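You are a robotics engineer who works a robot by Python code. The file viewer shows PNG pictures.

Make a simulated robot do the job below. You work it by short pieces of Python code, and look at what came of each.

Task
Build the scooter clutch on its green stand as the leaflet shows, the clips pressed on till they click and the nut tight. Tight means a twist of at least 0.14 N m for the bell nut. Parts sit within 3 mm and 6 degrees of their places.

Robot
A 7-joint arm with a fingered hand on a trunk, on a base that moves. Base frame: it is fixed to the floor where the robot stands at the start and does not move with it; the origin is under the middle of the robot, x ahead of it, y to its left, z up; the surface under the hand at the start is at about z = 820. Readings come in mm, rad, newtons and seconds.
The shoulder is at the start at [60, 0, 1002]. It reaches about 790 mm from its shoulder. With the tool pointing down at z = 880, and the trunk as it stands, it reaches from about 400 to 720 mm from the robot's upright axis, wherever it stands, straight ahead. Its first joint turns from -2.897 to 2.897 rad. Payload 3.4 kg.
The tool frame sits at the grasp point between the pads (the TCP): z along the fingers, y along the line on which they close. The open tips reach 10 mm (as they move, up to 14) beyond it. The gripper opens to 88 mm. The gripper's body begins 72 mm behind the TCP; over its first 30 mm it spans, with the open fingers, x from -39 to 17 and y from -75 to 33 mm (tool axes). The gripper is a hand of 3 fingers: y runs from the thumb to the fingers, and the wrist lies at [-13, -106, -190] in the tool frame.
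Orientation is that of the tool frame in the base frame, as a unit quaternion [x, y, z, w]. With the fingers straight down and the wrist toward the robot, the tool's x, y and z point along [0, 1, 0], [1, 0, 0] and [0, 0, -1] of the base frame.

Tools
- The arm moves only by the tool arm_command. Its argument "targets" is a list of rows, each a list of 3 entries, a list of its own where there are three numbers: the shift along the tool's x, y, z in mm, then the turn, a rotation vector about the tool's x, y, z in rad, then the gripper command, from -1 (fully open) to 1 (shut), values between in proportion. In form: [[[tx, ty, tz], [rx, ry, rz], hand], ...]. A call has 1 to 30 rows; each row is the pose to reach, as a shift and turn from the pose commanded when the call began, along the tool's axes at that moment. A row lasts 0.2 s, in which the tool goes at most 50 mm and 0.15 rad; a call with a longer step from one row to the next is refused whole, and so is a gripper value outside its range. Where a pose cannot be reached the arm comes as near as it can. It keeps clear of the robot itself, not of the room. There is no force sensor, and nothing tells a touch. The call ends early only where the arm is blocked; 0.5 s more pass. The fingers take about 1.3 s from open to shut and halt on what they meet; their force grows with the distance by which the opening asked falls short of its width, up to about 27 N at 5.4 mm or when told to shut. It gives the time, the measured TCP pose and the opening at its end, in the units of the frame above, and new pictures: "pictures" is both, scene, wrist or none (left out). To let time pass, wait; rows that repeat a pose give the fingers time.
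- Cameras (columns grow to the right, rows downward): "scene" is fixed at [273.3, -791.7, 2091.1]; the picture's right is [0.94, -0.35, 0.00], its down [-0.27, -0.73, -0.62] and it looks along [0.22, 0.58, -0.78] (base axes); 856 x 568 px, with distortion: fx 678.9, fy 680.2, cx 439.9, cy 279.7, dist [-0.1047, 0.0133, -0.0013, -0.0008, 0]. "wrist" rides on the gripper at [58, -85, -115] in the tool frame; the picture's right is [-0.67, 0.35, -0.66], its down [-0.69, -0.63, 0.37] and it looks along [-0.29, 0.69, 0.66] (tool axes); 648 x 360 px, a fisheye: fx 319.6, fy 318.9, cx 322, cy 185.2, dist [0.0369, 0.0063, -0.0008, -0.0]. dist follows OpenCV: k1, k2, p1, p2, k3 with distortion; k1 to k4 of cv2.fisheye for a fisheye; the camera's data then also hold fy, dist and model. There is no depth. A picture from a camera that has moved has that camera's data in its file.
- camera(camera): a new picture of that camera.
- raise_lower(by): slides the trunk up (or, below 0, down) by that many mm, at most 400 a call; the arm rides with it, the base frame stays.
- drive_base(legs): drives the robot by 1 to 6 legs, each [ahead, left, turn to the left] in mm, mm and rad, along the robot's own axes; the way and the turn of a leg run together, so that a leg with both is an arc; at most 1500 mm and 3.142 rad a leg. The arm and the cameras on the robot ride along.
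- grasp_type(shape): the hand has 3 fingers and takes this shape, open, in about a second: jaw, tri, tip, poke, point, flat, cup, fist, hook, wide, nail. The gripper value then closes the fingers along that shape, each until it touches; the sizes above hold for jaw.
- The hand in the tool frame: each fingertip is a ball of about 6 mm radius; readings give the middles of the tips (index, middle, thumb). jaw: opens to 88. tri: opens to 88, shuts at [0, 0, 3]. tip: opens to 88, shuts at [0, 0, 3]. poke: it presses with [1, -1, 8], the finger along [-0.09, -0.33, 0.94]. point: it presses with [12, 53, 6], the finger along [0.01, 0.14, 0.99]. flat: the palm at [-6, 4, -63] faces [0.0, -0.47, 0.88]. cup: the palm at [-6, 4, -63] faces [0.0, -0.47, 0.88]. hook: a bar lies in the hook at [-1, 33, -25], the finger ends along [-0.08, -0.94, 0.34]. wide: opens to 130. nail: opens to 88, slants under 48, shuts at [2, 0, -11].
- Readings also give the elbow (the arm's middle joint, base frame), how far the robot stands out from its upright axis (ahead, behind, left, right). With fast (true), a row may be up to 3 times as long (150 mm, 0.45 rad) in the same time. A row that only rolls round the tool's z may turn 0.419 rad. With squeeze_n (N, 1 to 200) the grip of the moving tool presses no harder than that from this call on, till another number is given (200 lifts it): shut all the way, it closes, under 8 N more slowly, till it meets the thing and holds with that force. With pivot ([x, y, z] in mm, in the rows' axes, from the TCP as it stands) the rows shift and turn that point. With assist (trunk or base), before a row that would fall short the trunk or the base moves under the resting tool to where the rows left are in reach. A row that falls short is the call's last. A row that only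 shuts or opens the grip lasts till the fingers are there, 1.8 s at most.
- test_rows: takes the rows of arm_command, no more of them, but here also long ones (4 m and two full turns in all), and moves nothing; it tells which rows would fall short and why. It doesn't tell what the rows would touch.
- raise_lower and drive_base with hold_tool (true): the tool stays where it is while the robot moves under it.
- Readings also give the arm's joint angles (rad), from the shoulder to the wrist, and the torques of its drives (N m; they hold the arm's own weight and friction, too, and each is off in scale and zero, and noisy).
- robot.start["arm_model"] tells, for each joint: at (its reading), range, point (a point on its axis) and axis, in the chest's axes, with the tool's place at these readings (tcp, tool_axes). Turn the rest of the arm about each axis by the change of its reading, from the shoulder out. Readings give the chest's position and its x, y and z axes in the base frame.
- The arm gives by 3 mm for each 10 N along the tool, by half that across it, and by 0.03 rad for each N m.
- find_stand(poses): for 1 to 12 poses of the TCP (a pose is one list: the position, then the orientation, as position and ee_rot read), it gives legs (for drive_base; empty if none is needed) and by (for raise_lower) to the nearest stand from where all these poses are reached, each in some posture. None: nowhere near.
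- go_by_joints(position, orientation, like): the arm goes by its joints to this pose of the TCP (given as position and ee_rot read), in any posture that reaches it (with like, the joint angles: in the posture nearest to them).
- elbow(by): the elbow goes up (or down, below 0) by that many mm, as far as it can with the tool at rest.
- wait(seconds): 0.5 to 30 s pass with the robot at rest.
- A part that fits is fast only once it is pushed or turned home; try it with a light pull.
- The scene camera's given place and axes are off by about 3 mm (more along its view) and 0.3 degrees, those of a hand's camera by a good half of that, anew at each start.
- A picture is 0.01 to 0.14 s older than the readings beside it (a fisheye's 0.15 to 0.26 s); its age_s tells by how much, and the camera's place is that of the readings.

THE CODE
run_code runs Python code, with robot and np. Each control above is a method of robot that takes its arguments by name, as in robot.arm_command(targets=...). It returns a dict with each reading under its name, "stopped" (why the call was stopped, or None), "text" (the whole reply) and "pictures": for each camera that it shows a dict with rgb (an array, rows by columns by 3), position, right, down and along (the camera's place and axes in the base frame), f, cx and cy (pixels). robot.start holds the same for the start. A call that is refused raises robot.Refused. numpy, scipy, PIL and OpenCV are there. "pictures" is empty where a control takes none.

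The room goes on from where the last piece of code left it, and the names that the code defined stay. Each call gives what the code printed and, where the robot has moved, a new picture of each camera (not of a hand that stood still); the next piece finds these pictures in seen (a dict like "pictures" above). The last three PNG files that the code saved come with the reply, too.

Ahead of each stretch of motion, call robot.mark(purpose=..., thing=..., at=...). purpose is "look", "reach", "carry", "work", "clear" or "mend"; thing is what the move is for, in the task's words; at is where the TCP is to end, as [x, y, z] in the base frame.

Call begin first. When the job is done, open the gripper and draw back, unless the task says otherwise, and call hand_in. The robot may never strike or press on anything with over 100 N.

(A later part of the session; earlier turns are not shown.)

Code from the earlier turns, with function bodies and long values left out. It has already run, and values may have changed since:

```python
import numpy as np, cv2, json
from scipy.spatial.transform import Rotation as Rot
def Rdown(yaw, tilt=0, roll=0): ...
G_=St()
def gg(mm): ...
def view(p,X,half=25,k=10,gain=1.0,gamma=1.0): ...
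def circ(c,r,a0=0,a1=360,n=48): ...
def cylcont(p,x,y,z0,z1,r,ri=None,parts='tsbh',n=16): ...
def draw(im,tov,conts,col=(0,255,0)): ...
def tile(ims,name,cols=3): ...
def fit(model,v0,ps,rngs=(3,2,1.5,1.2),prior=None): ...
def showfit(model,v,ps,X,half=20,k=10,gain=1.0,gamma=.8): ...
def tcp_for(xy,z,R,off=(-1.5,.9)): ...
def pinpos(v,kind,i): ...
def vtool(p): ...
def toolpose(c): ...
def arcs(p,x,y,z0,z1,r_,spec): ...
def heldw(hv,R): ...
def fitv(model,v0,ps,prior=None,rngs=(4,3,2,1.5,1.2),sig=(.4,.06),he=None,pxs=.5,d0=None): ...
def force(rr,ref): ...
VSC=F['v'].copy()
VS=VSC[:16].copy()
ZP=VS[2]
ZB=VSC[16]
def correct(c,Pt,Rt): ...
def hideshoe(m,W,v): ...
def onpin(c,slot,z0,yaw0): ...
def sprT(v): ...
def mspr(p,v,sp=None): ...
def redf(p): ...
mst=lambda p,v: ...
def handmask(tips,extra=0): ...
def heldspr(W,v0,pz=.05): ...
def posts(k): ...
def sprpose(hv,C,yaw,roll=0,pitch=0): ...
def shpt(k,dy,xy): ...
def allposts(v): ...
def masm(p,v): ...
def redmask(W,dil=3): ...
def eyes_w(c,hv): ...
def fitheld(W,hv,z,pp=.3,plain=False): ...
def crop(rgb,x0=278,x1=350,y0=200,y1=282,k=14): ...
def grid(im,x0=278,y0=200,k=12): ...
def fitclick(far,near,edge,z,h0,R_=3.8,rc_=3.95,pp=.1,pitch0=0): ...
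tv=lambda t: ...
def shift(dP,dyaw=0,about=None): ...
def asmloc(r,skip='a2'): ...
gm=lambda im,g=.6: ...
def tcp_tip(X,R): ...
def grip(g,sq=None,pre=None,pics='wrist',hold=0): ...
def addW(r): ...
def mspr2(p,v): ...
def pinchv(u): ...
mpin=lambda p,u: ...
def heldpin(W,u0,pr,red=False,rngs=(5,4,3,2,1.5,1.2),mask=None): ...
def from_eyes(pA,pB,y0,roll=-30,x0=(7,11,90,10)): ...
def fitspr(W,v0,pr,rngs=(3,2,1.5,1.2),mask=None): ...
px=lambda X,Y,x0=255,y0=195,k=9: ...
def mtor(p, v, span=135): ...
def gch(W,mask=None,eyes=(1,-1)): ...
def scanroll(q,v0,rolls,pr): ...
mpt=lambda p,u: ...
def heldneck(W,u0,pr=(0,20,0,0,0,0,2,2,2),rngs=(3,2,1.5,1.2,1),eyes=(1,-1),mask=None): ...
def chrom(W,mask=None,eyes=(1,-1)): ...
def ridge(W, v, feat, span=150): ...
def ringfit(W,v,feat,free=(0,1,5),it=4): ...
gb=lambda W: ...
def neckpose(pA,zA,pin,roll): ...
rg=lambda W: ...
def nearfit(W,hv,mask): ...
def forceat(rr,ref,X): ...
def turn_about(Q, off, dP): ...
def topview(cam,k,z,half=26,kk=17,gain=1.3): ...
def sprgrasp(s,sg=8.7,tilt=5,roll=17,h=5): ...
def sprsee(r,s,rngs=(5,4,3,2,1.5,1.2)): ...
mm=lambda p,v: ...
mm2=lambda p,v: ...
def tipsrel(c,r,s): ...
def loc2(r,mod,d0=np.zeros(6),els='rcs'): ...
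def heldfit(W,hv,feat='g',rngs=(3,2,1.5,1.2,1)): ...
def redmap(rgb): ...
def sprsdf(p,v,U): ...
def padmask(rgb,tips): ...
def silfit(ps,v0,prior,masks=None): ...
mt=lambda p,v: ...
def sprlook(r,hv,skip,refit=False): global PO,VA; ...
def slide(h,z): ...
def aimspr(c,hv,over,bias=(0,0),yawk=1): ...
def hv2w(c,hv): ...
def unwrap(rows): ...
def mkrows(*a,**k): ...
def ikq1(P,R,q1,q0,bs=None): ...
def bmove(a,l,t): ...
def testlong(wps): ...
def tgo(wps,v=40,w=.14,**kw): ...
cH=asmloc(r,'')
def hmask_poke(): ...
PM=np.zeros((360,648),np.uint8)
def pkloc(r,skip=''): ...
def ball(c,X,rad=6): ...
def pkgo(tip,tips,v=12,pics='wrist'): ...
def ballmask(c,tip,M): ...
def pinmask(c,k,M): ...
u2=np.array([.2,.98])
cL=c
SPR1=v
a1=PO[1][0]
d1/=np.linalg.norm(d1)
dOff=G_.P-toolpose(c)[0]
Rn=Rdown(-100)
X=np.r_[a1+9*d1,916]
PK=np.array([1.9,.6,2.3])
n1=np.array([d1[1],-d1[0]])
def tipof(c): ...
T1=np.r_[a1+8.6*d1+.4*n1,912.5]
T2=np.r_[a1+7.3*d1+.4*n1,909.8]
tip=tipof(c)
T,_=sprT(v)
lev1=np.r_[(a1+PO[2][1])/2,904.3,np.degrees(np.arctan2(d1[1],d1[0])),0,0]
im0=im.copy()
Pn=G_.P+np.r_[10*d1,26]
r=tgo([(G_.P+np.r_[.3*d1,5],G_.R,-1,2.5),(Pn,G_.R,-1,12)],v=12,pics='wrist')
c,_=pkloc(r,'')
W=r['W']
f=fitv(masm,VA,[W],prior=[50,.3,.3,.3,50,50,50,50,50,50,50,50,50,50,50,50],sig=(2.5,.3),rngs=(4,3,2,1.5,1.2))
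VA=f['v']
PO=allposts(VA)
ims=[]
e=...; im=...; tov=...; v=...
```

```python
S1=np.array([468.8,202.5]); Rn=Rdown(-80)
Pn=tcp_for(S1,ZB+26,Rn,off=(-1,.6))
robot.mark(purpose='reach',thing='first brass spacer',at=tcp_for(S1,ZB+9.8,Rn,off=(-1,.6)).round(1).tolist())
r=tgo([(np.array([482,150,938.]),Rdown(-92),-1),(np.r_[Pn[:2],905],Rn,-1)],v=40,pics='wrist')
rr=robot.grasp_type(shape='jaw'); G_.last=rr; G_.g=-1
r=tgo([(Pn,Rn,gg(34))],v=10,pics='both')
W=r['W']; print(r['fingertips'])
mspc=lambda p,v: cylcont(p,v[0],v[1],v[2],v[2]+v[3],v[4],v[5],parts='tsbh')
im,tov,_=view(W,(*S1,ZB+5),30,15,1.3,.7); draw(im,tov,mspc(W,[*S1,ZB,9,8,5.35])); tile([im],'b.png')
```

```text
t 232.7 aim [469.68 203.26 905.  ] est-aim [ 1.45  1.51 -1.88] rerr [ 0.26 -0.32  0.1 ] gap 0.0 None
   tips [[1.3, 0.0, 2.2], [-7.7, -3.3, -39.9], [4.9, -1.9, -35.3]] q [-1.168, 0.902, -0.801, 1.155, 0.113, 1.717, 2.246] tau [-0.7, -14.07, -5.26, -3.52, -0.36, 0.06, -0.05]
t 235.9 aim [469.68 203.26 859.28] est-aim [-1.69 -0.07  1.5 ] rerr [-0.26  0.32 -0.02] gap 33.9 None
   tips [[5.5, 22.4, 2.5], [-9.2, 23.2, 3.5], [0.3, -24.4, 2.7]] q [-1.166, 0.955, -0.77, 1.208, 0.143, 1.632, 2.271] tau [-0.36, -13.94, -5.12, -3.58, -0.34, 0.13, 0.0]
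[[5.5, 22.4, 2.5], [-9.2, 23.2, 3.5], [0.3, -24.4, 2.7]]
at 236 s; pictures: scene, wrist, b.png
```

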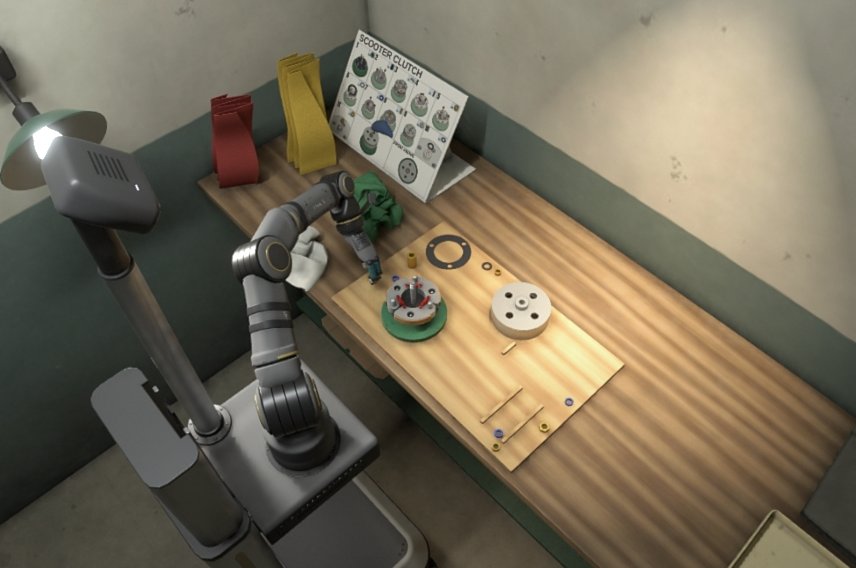

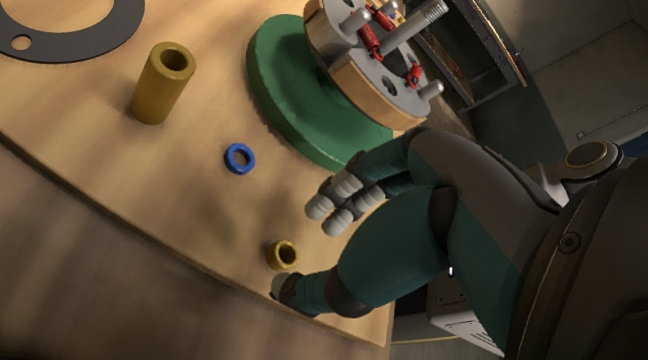

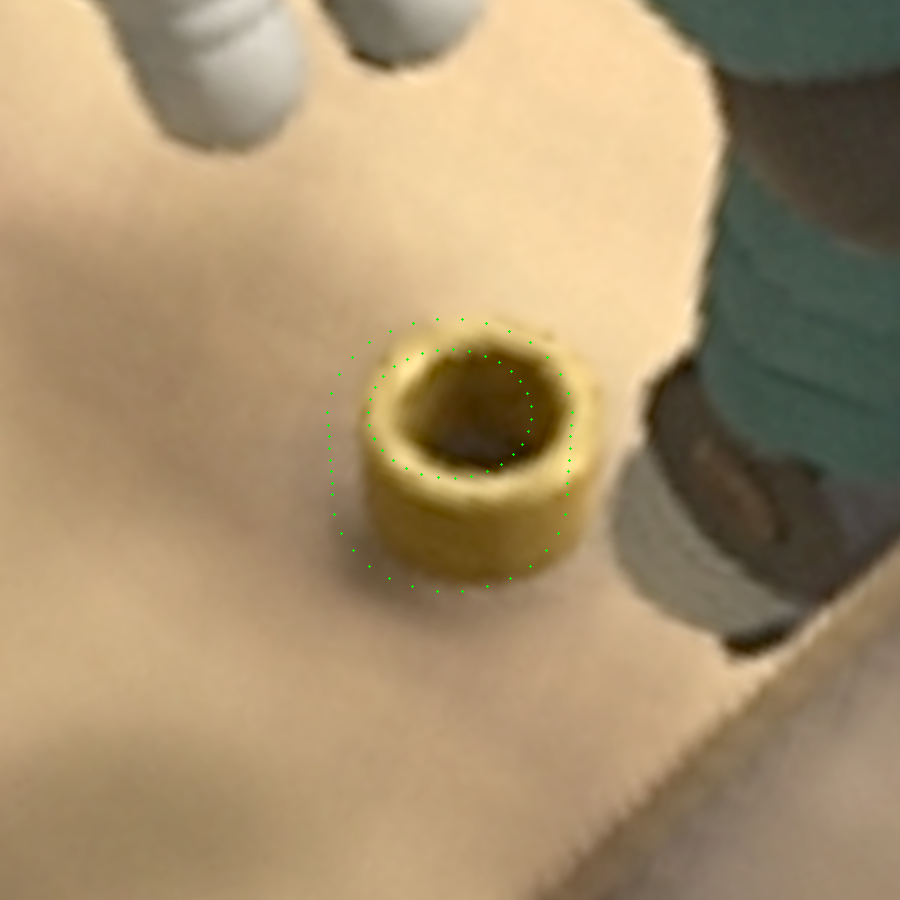

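```python
print(VSC)
c=loc2(r,mm,els='rc')
vs,e=fit(mspc,np.array([*S1,ZB,9,8,5.35]),[c],rngs=(5,4,3,2,1.5),prior=[0,0,50,.1,.1,.1]); print(vs,e)
vs2,e=fit(mspc,np.array([*S1,ZB,9,8,5.35]),[r['W']],rngs=(5,4,3,2,1.5),prior=[0,0,50,.1,.1,.1]); print(vs2,e, toolpose(r['W'])[0])
im,tov,_=view(c,(520,160,ZB+25),130,3.6,1.3,.7); draw(im,tov,mm(dict(c,els='rcs'),0)); tile([im]+showfit(mspc,vs,[c],(*S1,ZB+5),20,20,1.3,.7),'b.png')
```

```text
[530.4   68.77 882.69  64.42  45.99   4.94  35.38  44.96  58.84   2.56  14.     5.64  69.43  57.33  74.39 848.   833.28 670.71 218.41  12.92  56.    34.79
  45.63   4.85 524.13 182.61   4.26   8.8  468.84 202.51   9.06   5.32 521.04 219.24]
loc [ 2.69 -1.42 -0.19  0.25 -0.07 -0.18] [0.31] [470.53 202.4  860.14]
[470.68 205.38 833.28  12.46   5.22   5.14] 0.11117433984600082
[467.9  205.66 833.28  12.45   5.25   5.17] 0.10643861586609524 [467.99 203.19 860.78]
at 236 s; pictures: b.png
```

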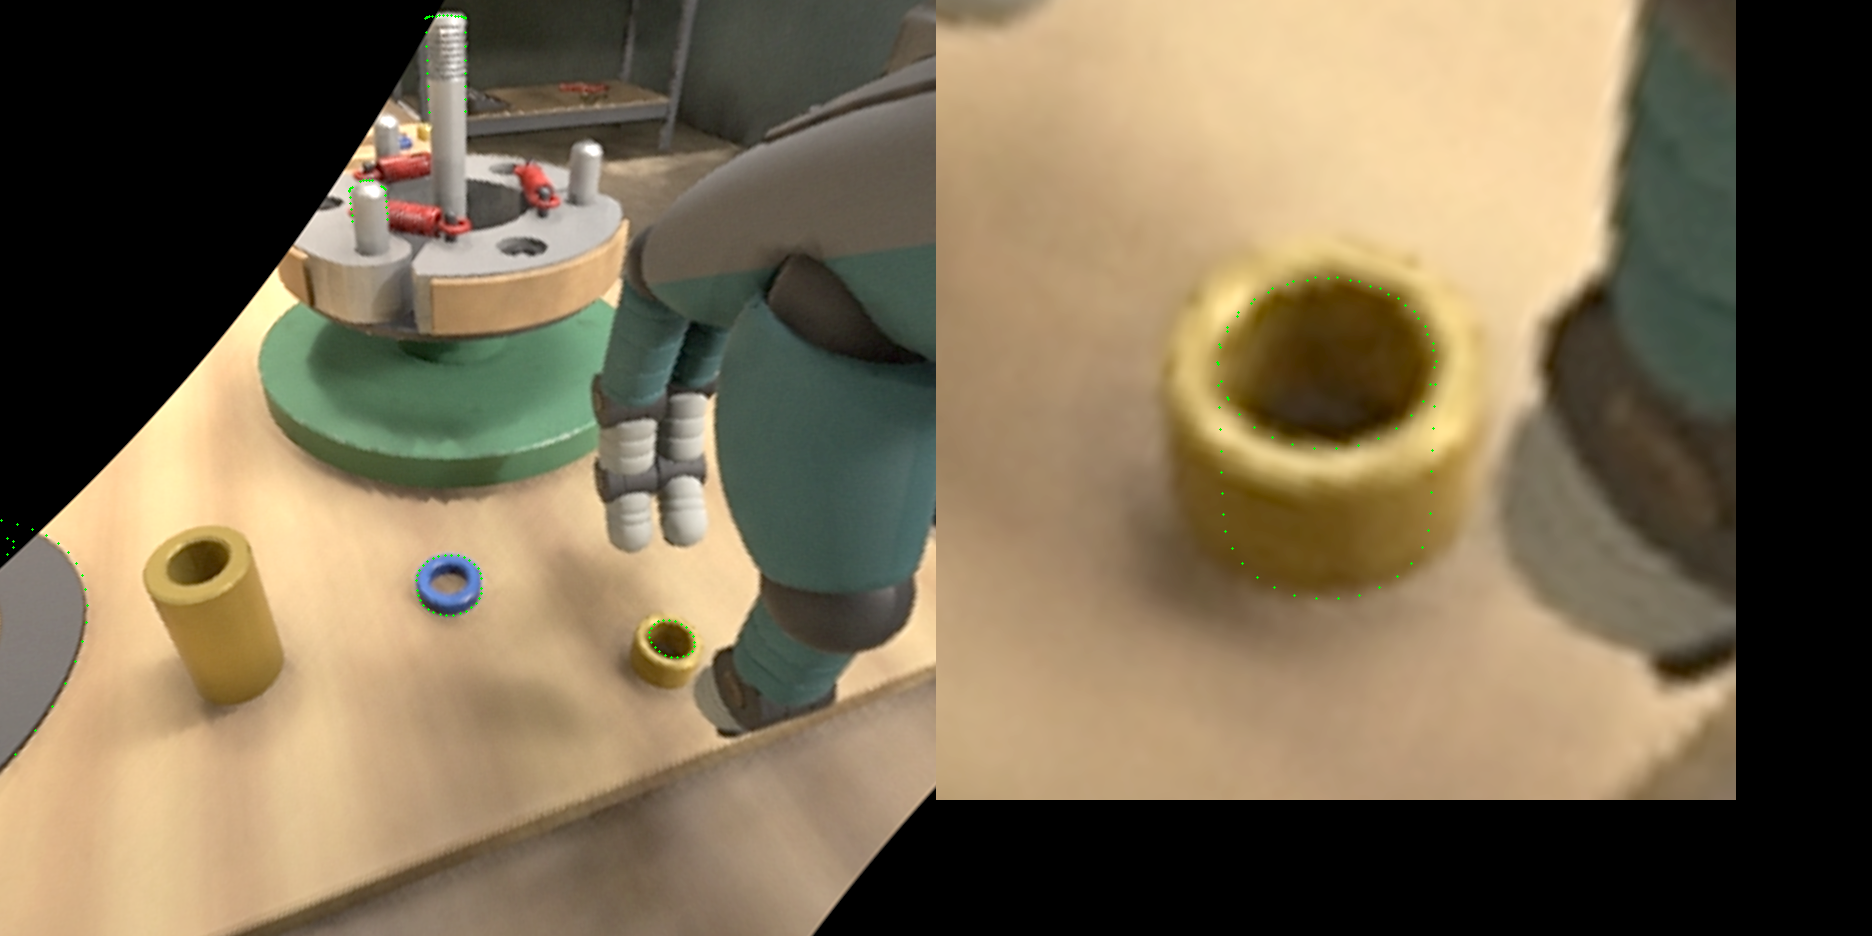

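```python
Pt=tcp_for(S1,ZB+10.2,Rn,off=(-1.3,.4)); Pc,Rc=correct(c,Pt,Rn)
r=tgo([(Pc,Rc,gg(26))],v=7,pics='wrist')
c=loc2(r,mm,els='rc'); print(toolpose(c)[0]-Pt)
```

```text
t 237.6 aim [468.48 203.95 843.23] est-aim [-1.27 -0.94  0.48] rerr [-0.25 -0.01 -0.05] gap 26.5 None
   tips [[5.4, 18.2, 3.6], [-8.2, 19.3, 2.9], [-0.3, -19.8, 2.6]] q [-1.185, 0.991, -0.787, 1.22, 0.171, 1.602, 2.278] tau [-0.65, -13.36, -5.74, -3.2, -0.26, 0.08, -0.02]
loc [ 2.16 -0.45  1.53  0.17 -0.13 -0.23] [0.27] [469.25 203.06 844.87]
[-0.76 -0.05  1.38]
at 238 s; pictures: scene, wrist
```

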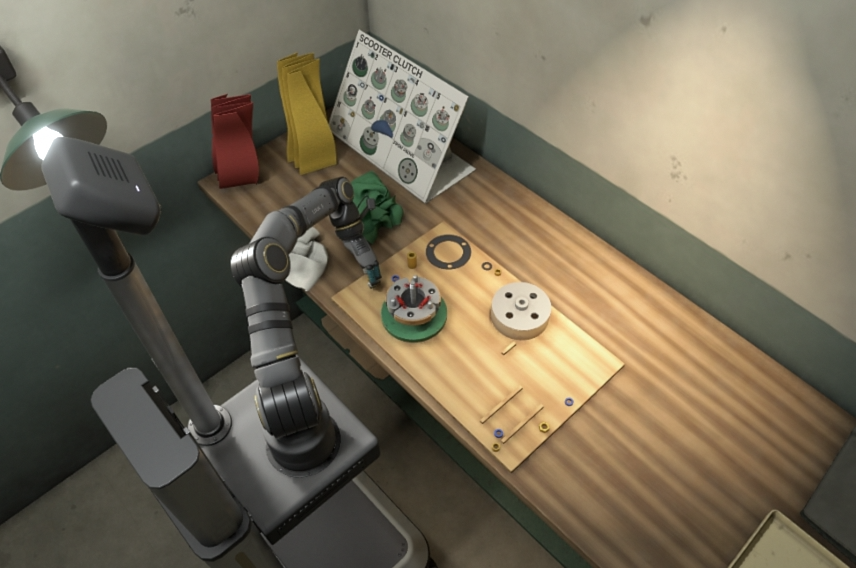

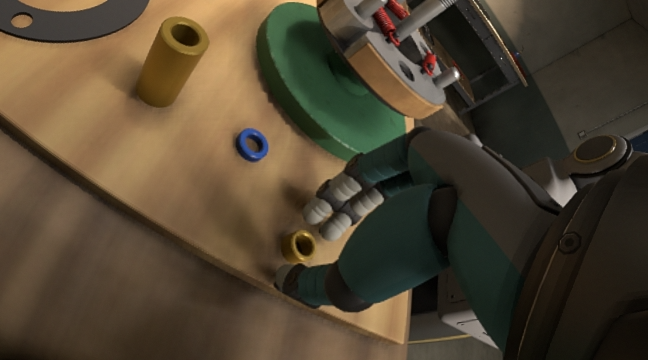

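```python
r=grip(1,sq=7,pre=[.7,0,-2.0],hold=1)
c=loc2(r,mm,els='rc'); print(toolpose(c)[0]-Pt)
q=vtool(r['W'])
hs=np.array([.4,-1.3,-(toolpose(c)[0][2]-ZB)])
mhs=lambda p,v: cylcont(p,v[0],v[1],v[2],v[2]+9.06,7.85,5.3,parts='tsbh')
im,tov,_=view(q,(0,-1,-5),20,22,1.6,.6); im0=im.copy(); draw(im,tov,mhs(q,hs)); tile([im0,im],'b.png')
```

```text
t 239.4 gap 8.2 tips [[4.6, 9.5, 4.0], [-9.4, 8.8, 2.3], [0.5, -11.0, 1.3]] None
loc [ 1.74 -0.3   0.04  0.19 -0.08 -0.18] [0.28] [470.01 203.18 841.93]
[ 0.    0.06 -1.56]
at 239 s; pictures: scene, wrist, b.png
```

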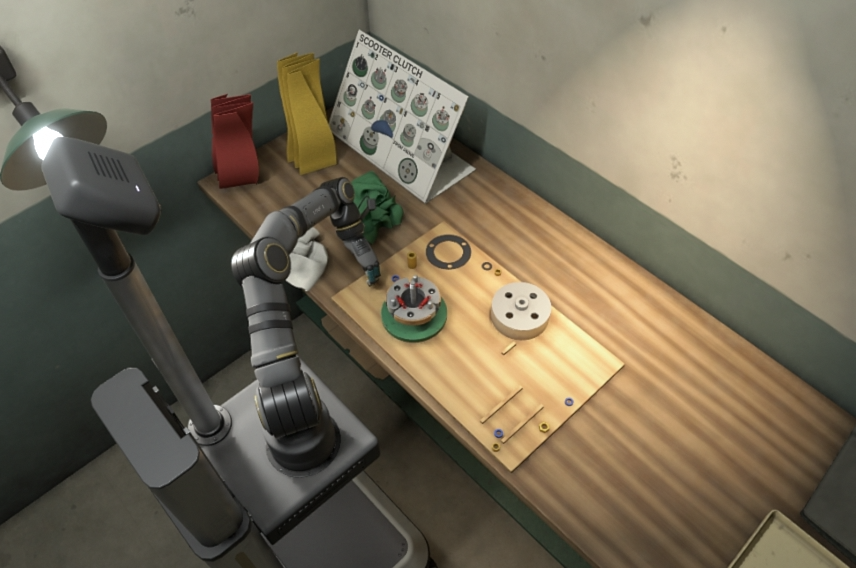

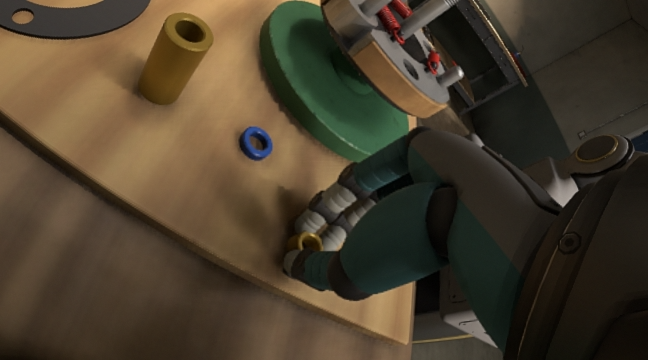

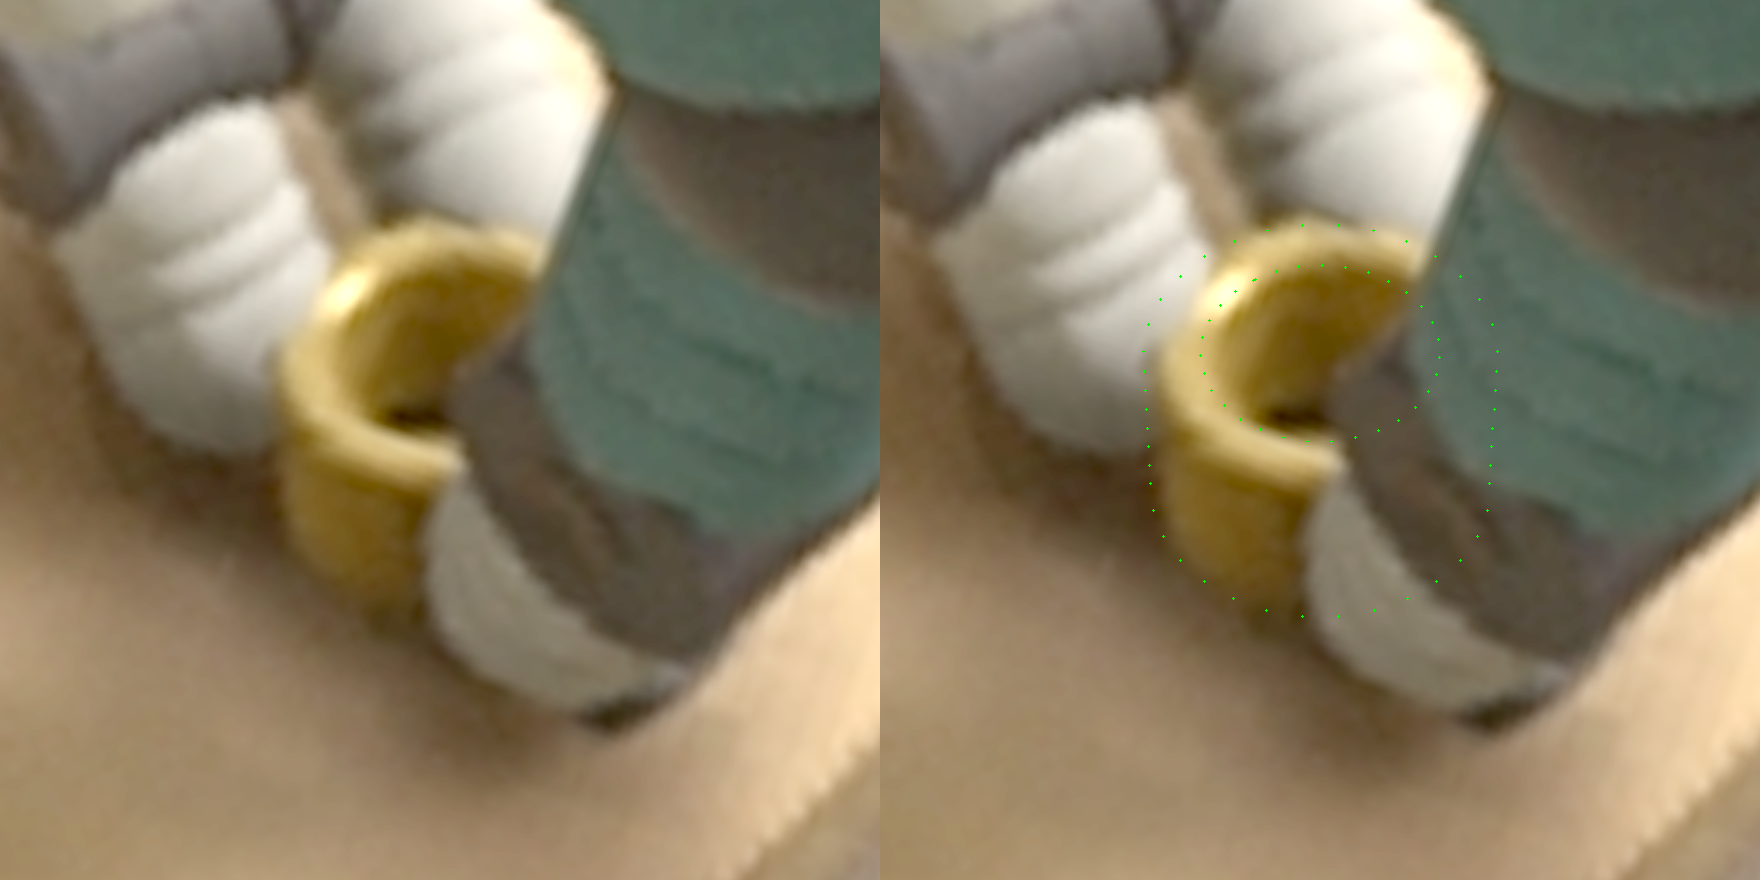

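```python
ZPIN=ZP+VS[6]
mhs=lambda p,v: [circ((v[0],v[1],v[2]+9.06),7.7,*[np.degrees(np.arctan2(p['position'][1]-v[1],p['position'][0]-v[0]))+a for a in(150,270)],16)]+arcs(p,v[0],v[1],v[2],v[2]+9.06,7.85,[('b',-85,-25),('s',-90,.9)])
hs,e=fit(mhs,hs,[q],rngs=(2,1.5,1.2,1),prior=[0,0,50]); print(hs,e)
pin=pinpos(VS,'p',1); Rn=Rdown(-83); Pn=np.r_[pin,ZPIN+4.5]-heldw(hs,Rn)
robot.mark(purpose='carry',thing='first brass spacer',at=(Pn-[0,0,19]).round(1).tolist())
r=tgo([(G_.P+[0,0,12],G_.R,1,12),(np.array([472,185,905.]),G_.R,1,35),(np.array([478,135,942.]),Rn,1,35),(Pn+[-1,10,9],Rn,1,30),(Pn,Rn,1,12)],v=35,pics='both')
def jloc(r,skip=''):
    W=r['W']; W['hmask']=handmask(r['fingertips'],3); W['mask']=W['hmask']|redmask(W,5); W['skip']=skip
    f=fitv(masm,VA,[W],prior=[50]*16,sig=(2.5,.3),rngs=(4,3,2,1.5,1.2)); c=f['cams'][0]; print('loc',f['d'][0],f['med'],toolpose(c)[0]); return c
def heldlook(r,hs,mh,pin,ztop,skip='',loc=None):
    c=(loc or jloc)(r,skip); Pe,Re=toolpose(c); q=vtool(r['W']); h,e=fit(mh,hs,[q],rngs=(2,1.5,1.2,1),prior=[0,0,50]+[50]*(len(hs)-3))
    hp=Pe+heldw(h,Re); print('hv',h,e,'held',hp,'move',pin-hp[:2],'gap',hp[2]-ztop,'tilt',np.degrees(Re[:2,2]))
    im,tov,_=view(c,(*pin,ztop),45,10,1.3,.7); draw(im,tov,masm(dict(c,skip=''),VA))
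    tile([im]+showfit(mh,h,[q],(0,-1,-8),20,22,1.6,.6),'b.png'); return c,h,pin-hp[:2],hp[2]-ztop
c,hs,mv,gap=heldlook(r,hs,mhs,pin,ZPIN,'p1')
```

```text
[-1.08 -1.29 -8.64] 0.2002931143188936
t 241.8 aim [485.95  64.31 931.21] est-aim [-0.46  0.57 -1.3 ] rerr [ 0.12 -0.11  0.11] gap 7.7 None
   tips [[4.6, 9.5, 4.0], [-9.4, 8.8, 2.3], [0.5, -11.0, 1.3]] q [-1.347, 0.494, -1.012, 1.761, -0.108, 1.487, 2.187] tau [-0.67, -8.09, -3.93, -3.77, -0.34, 0.08, 0.05]
loc [ 1.99  0.8   1.39 -0.12 -0.13 -0.14] [0.26] [487.52  65.57 931.38]
hv [-1.9  -1.66 -8.64] 0.3936463017651391 held [485.67  67.24 922.73] move [-1.13 -2.01] gap 4.663301958962393 tilt [ 0.15 -0.05]
at 242 s; pictures: scene, wrist, b.png
```

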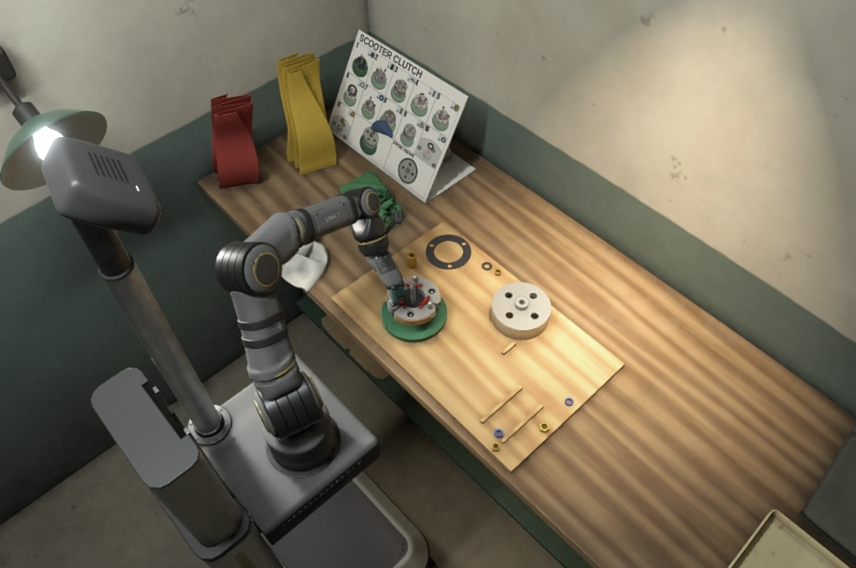

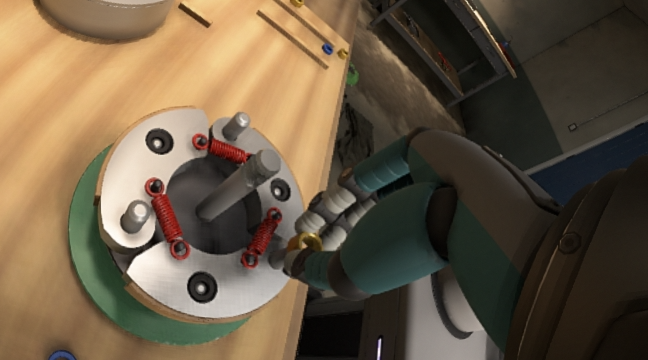

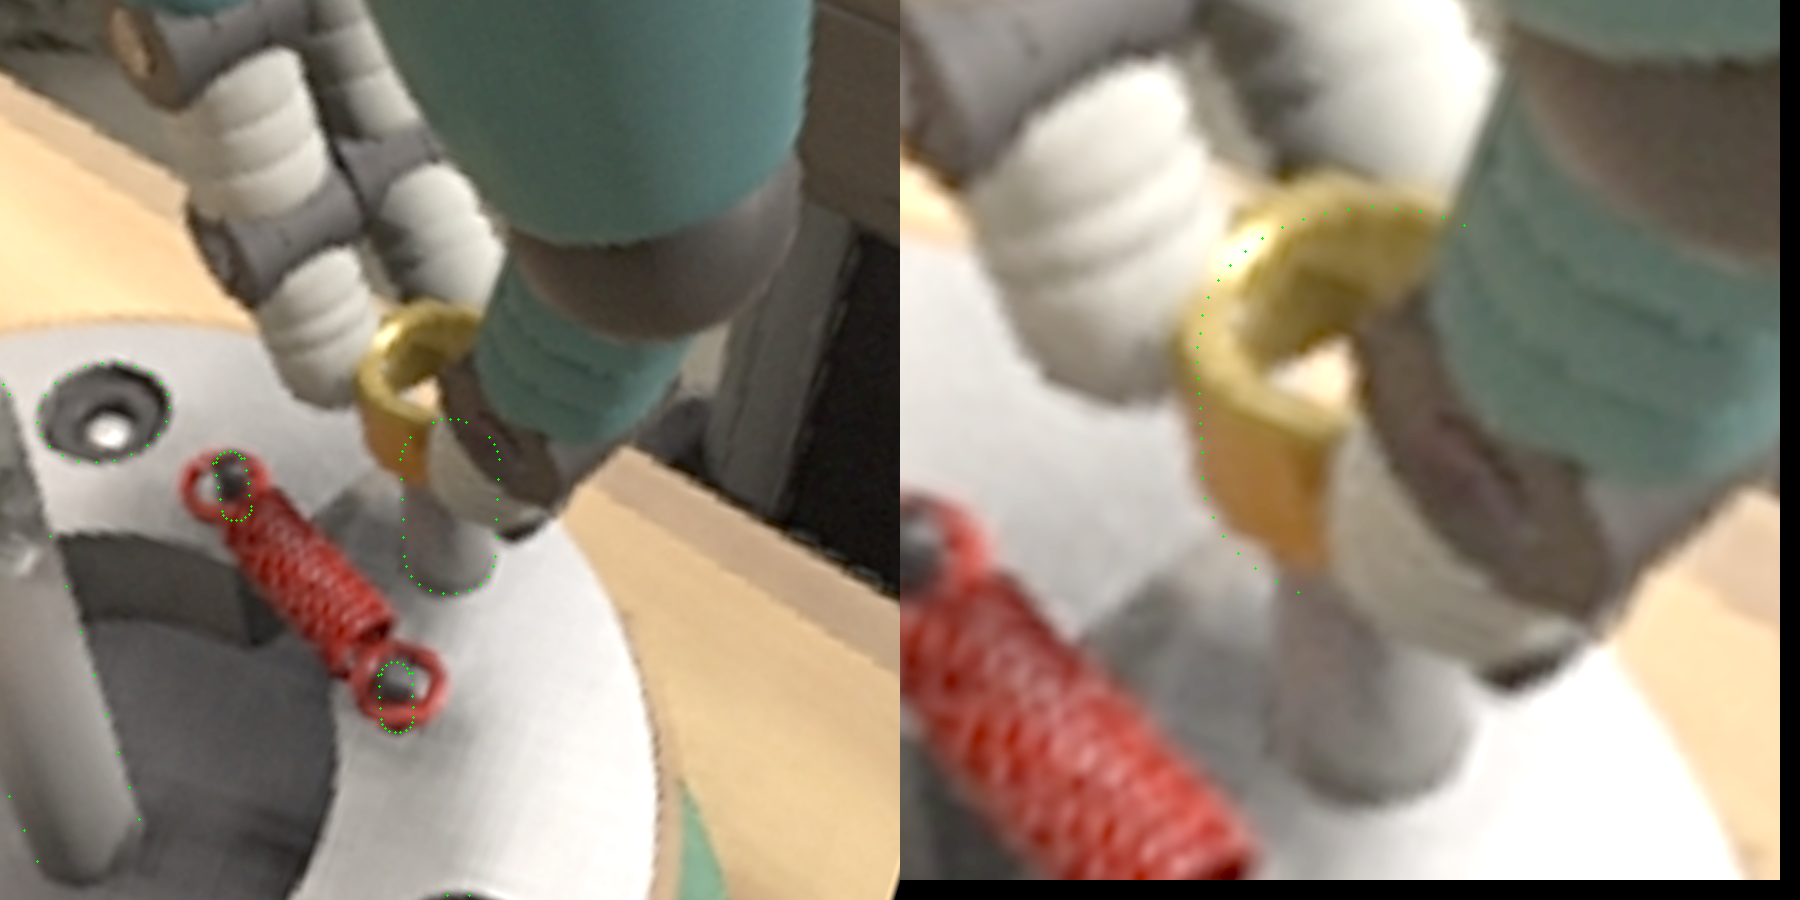

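```python
q0=q; q1=vtool(r['W'])
def tubeT(v):
    R=Rot.from_rotvec(np.radians([v[3],v[4],0])).as_matrix(); return lambda X:(np.array(X)-[0,0,4.5])@R.T+[v[0],v[1],v[2]+4.5],R
def tubefull(p,v,h=9.06,ro=7.85,ri=5.3):
    T,R=tubeT(v); return [T(circ((0,0,z),rr,0,359,48)) for z in(0,h) for rr in(ro,ri)]
ims=[]
for qq,h in((q0,[-1.08,-1.29,-8.64,0,0]),(q1,[-1.08,-1.29,-8.64,0,0])):
    im,tov,_=view(qq,(0,-1,-4),13,36,1.5,.7); ims.append(draw(im,tov,tubefull(qq,h)))
tile(ims,'b.png')
```

```text
at 242 s; pictures: b.png
```

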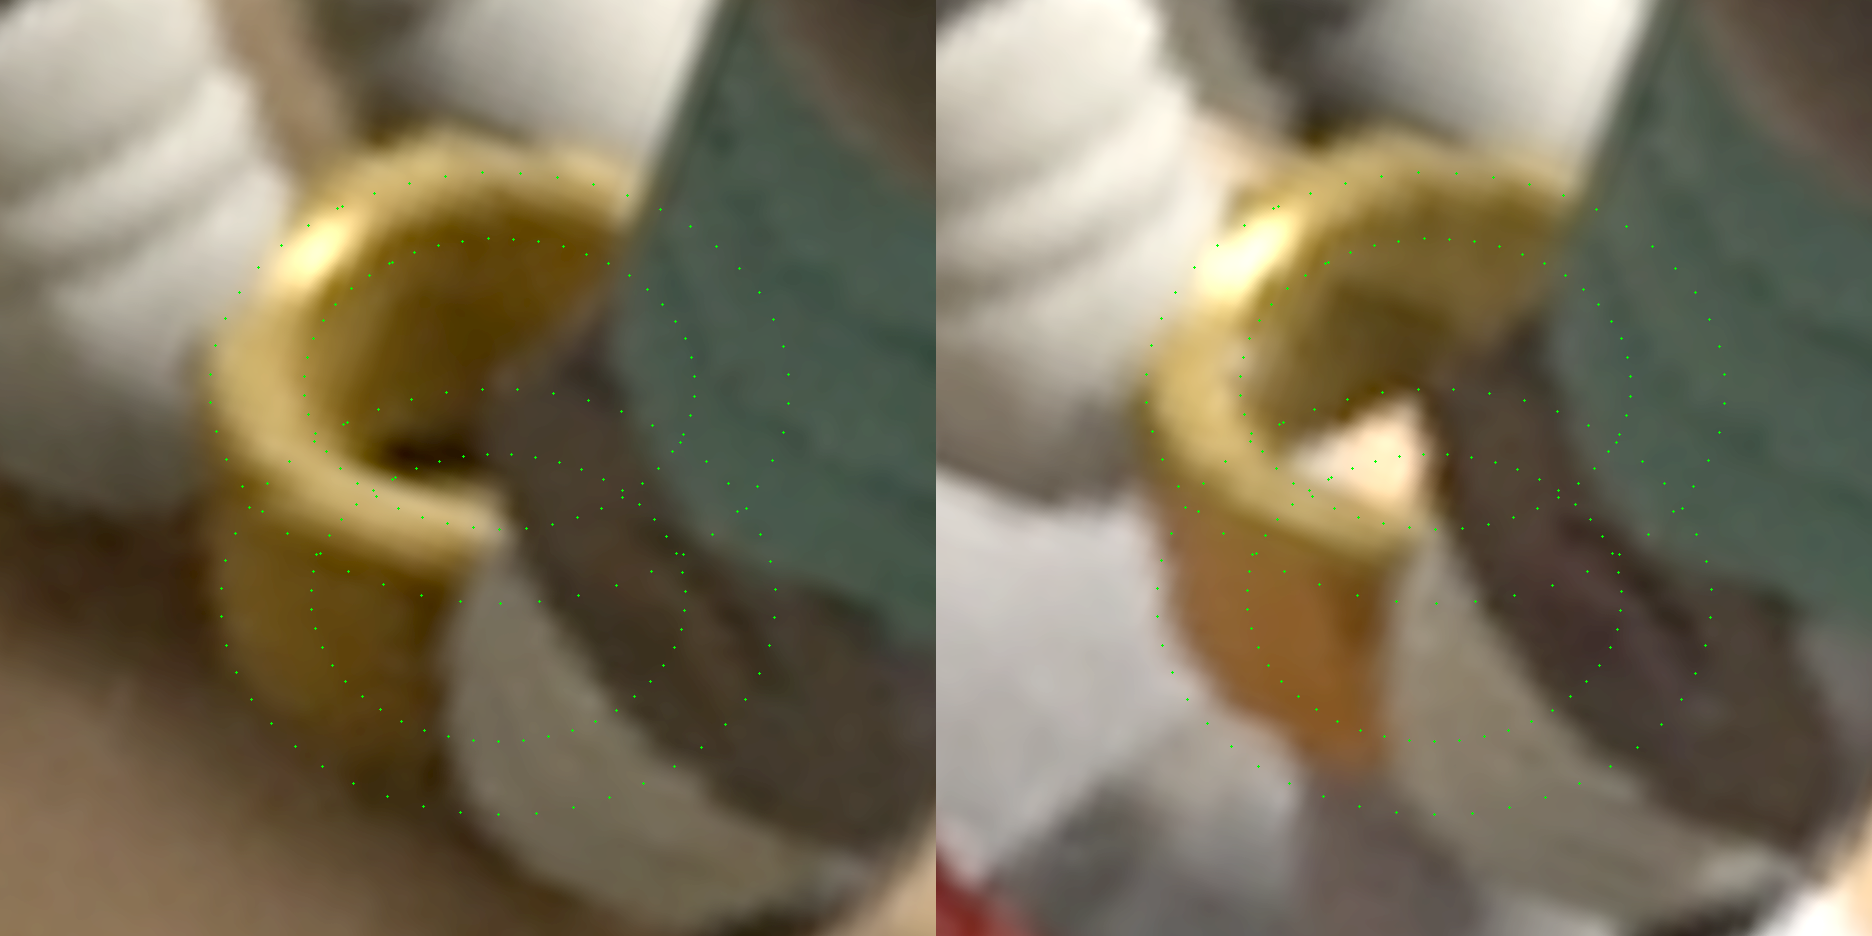

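```python
hs=np.array([-.3,-1.8,-8.64]); Pe,Re=toolpose(c); hp=Pe+heldw(hs,Re); mv=pin-hp[:2]; print(mv,hp)
P1=G_.P+np.r_[mv,-2]; P2=G_.P+np.r_[mv,-(hp[2]-904.5)]
r0=r
r=tgo([(P1,G_.R,1,1.5),(P1-[0,0,6],G_.R,1,3),(P2,G_.R,1,5)],v=5,pics='wrist')
c=jloc(r,'p1'); Pe,Re=toolpose(c); print(Pe+heldw(hs,Re)-np.r_[pin,900],force(r,r0))
q1=vtool(r['W']); im,tov,_=view(q1,(0,-1,-4),20,22,1.5,.7); draw(im,tov,tubefull(q1,[*hs,0,0]))
im2,tov,_=view(c,(*pin,905),45,10,1.3,.7); tile([im2,im],'b.png')
```

```text
[-1.18 -0.41] [485.72  65.64 922.74]
t 243.7 aim [484.45  64.3  912.06] est-aim [ 1.   -0.12  0.15] rerr [ 0.04 -0.03  0.03] gap 7.7 None
   tips [[4.8, 8.9, 3.7], [-9.4, 8.8, 2.3], [-0.1, -10.8, 3.3]] q [-1.335, 0.524, -0.993, 1.789, -0.087, 1.438, 2.196] tau [0.25, -7.39, -4.13, -2.92, -0.34, 0.34, -0.09]
loc [ 1.05  1.1   1.   -0.15 -0.07 -0.19] [0.25] [486.32  65.15 913.39]
[-0.01 -0.    4.74] [0.59 2.06 1.96]
at 244 s; pictures: scene, wrist, b.png
```

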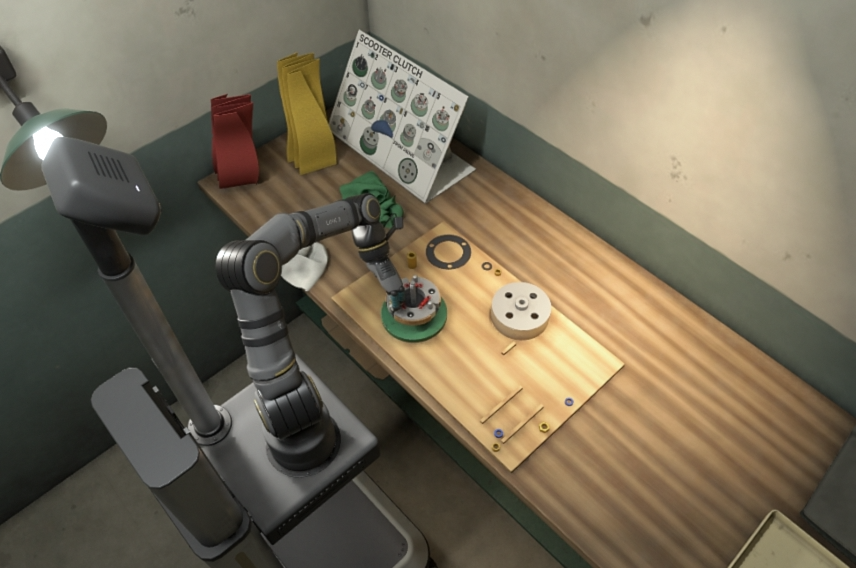

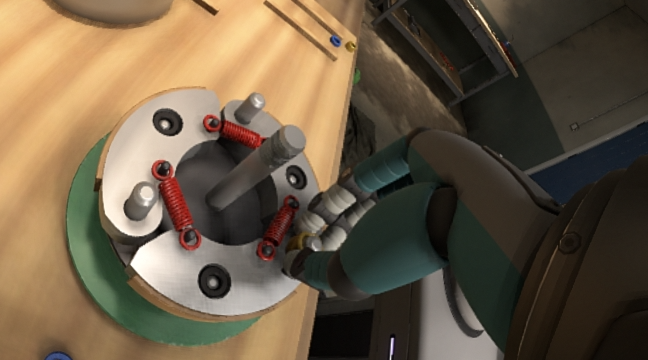

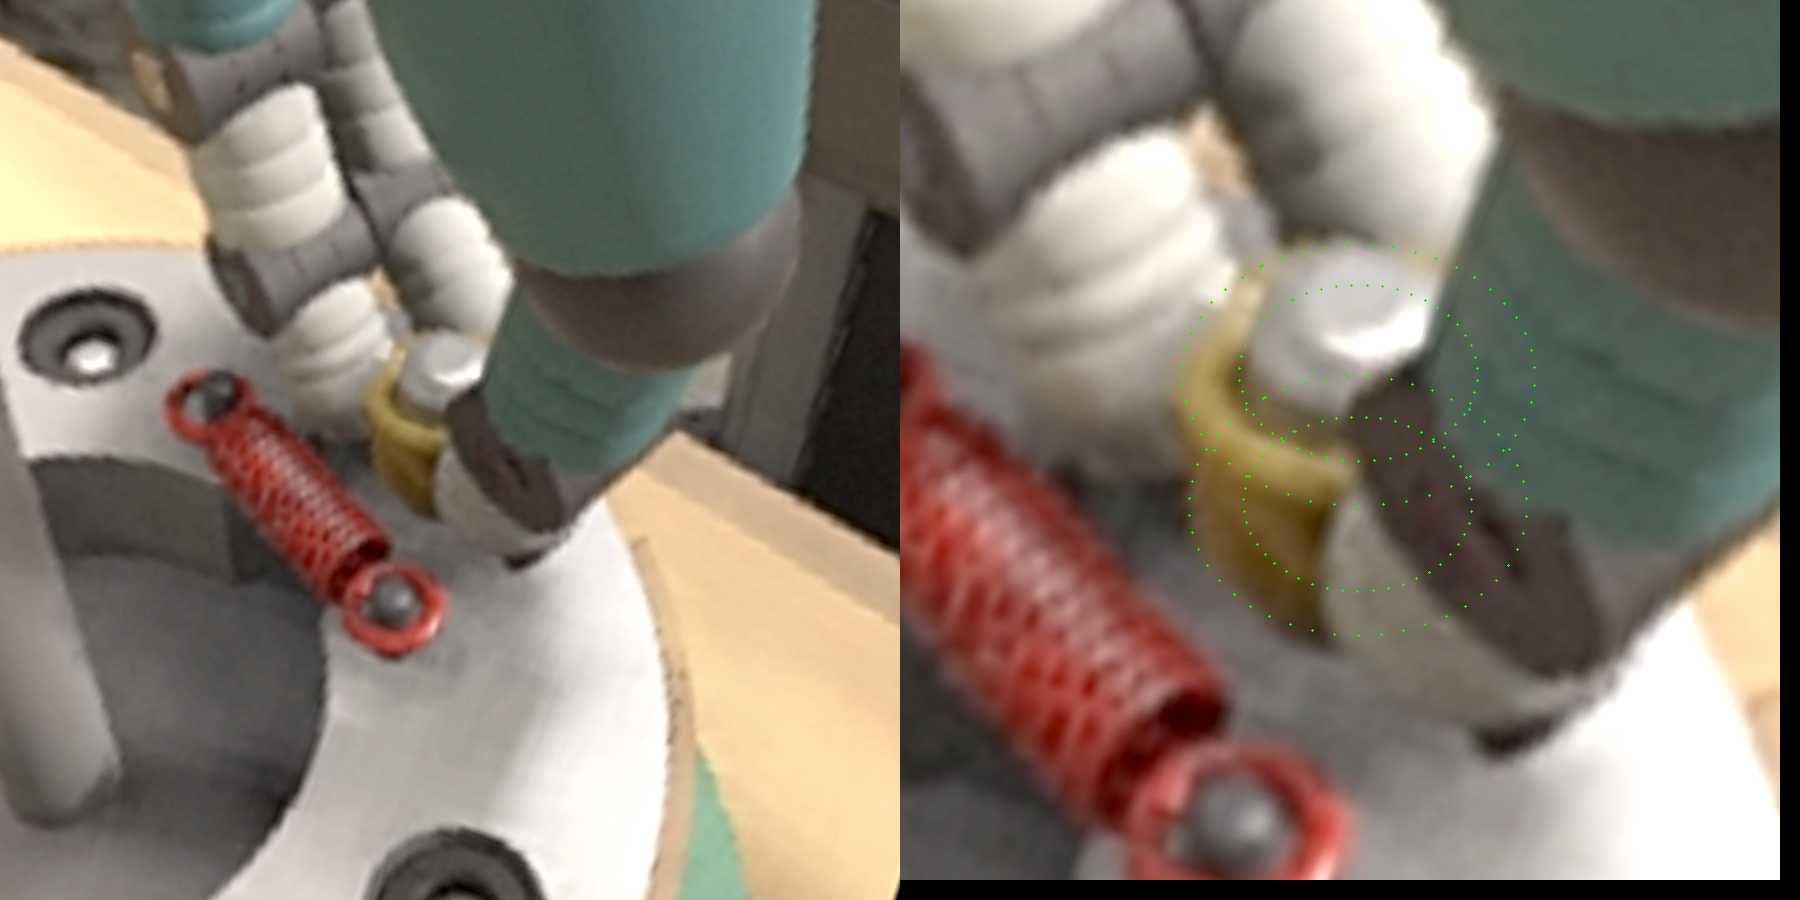

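```python
r=grip(gg(22),pre=[0,0,-2.5],pics='wrist')
robot.mark(purpose='clear',thing='first brass spacer',at=[490,80,965])
r=tgo([(G_.P+[0,0,16],G_.R,G_.g,10),(np.array([492,82,968.]),Rdown(-78),gg(30),22)],v=22,pics='wrist')
c=jloc(r,'p1'); cO=c
spc=lambda p,k,z=900: cylcont(p,*pinpos(VS,'p',k),z,z+9.06,7.85,parts='tsb')
im2,tov,_=view(c,(*pin,905),25,16,1.3,.7); draw(im2,tov,spc(c,1)); 
ims=[im2]
for cam in (cH,c): 
    im,tov,_=view(cam,(756.8,-14.4,ZB+30),90,4.5,1.2,.8); ims.append(im)
tile(ims,'b.png',2)
```

```text
t 245.1 gap 22.1 tips [[4.9, 16.2, 3.6], [-10.3, 16.9, 2.4], [-0.2, -18.5, 1.4]] None
t 247.0 aim [492.  82. 968.] est-aim [-0.32 -1.37  0.71] rerr [ 0.13 -0.1  -0.18] gap 29.9 None
   tips [[4.9, 20.8, 4.4], [-9.3, 20.6, 2.6], [-0.1, -22.1, 2.5]] q [-1.367, 0.48, -1.033, 1.649, -0.145, 1.569, 2.105] tau [-0.14, -7.6, -3.9, -4.44, -0.35, 0.12, -0.04]
loc [ 0.31  1.29 -0.1  -0.05 -0.07 -0.12] [0.27] [491.91  81.9  968.66]
at 247 s; pictures: scene, wrist, b.png
```

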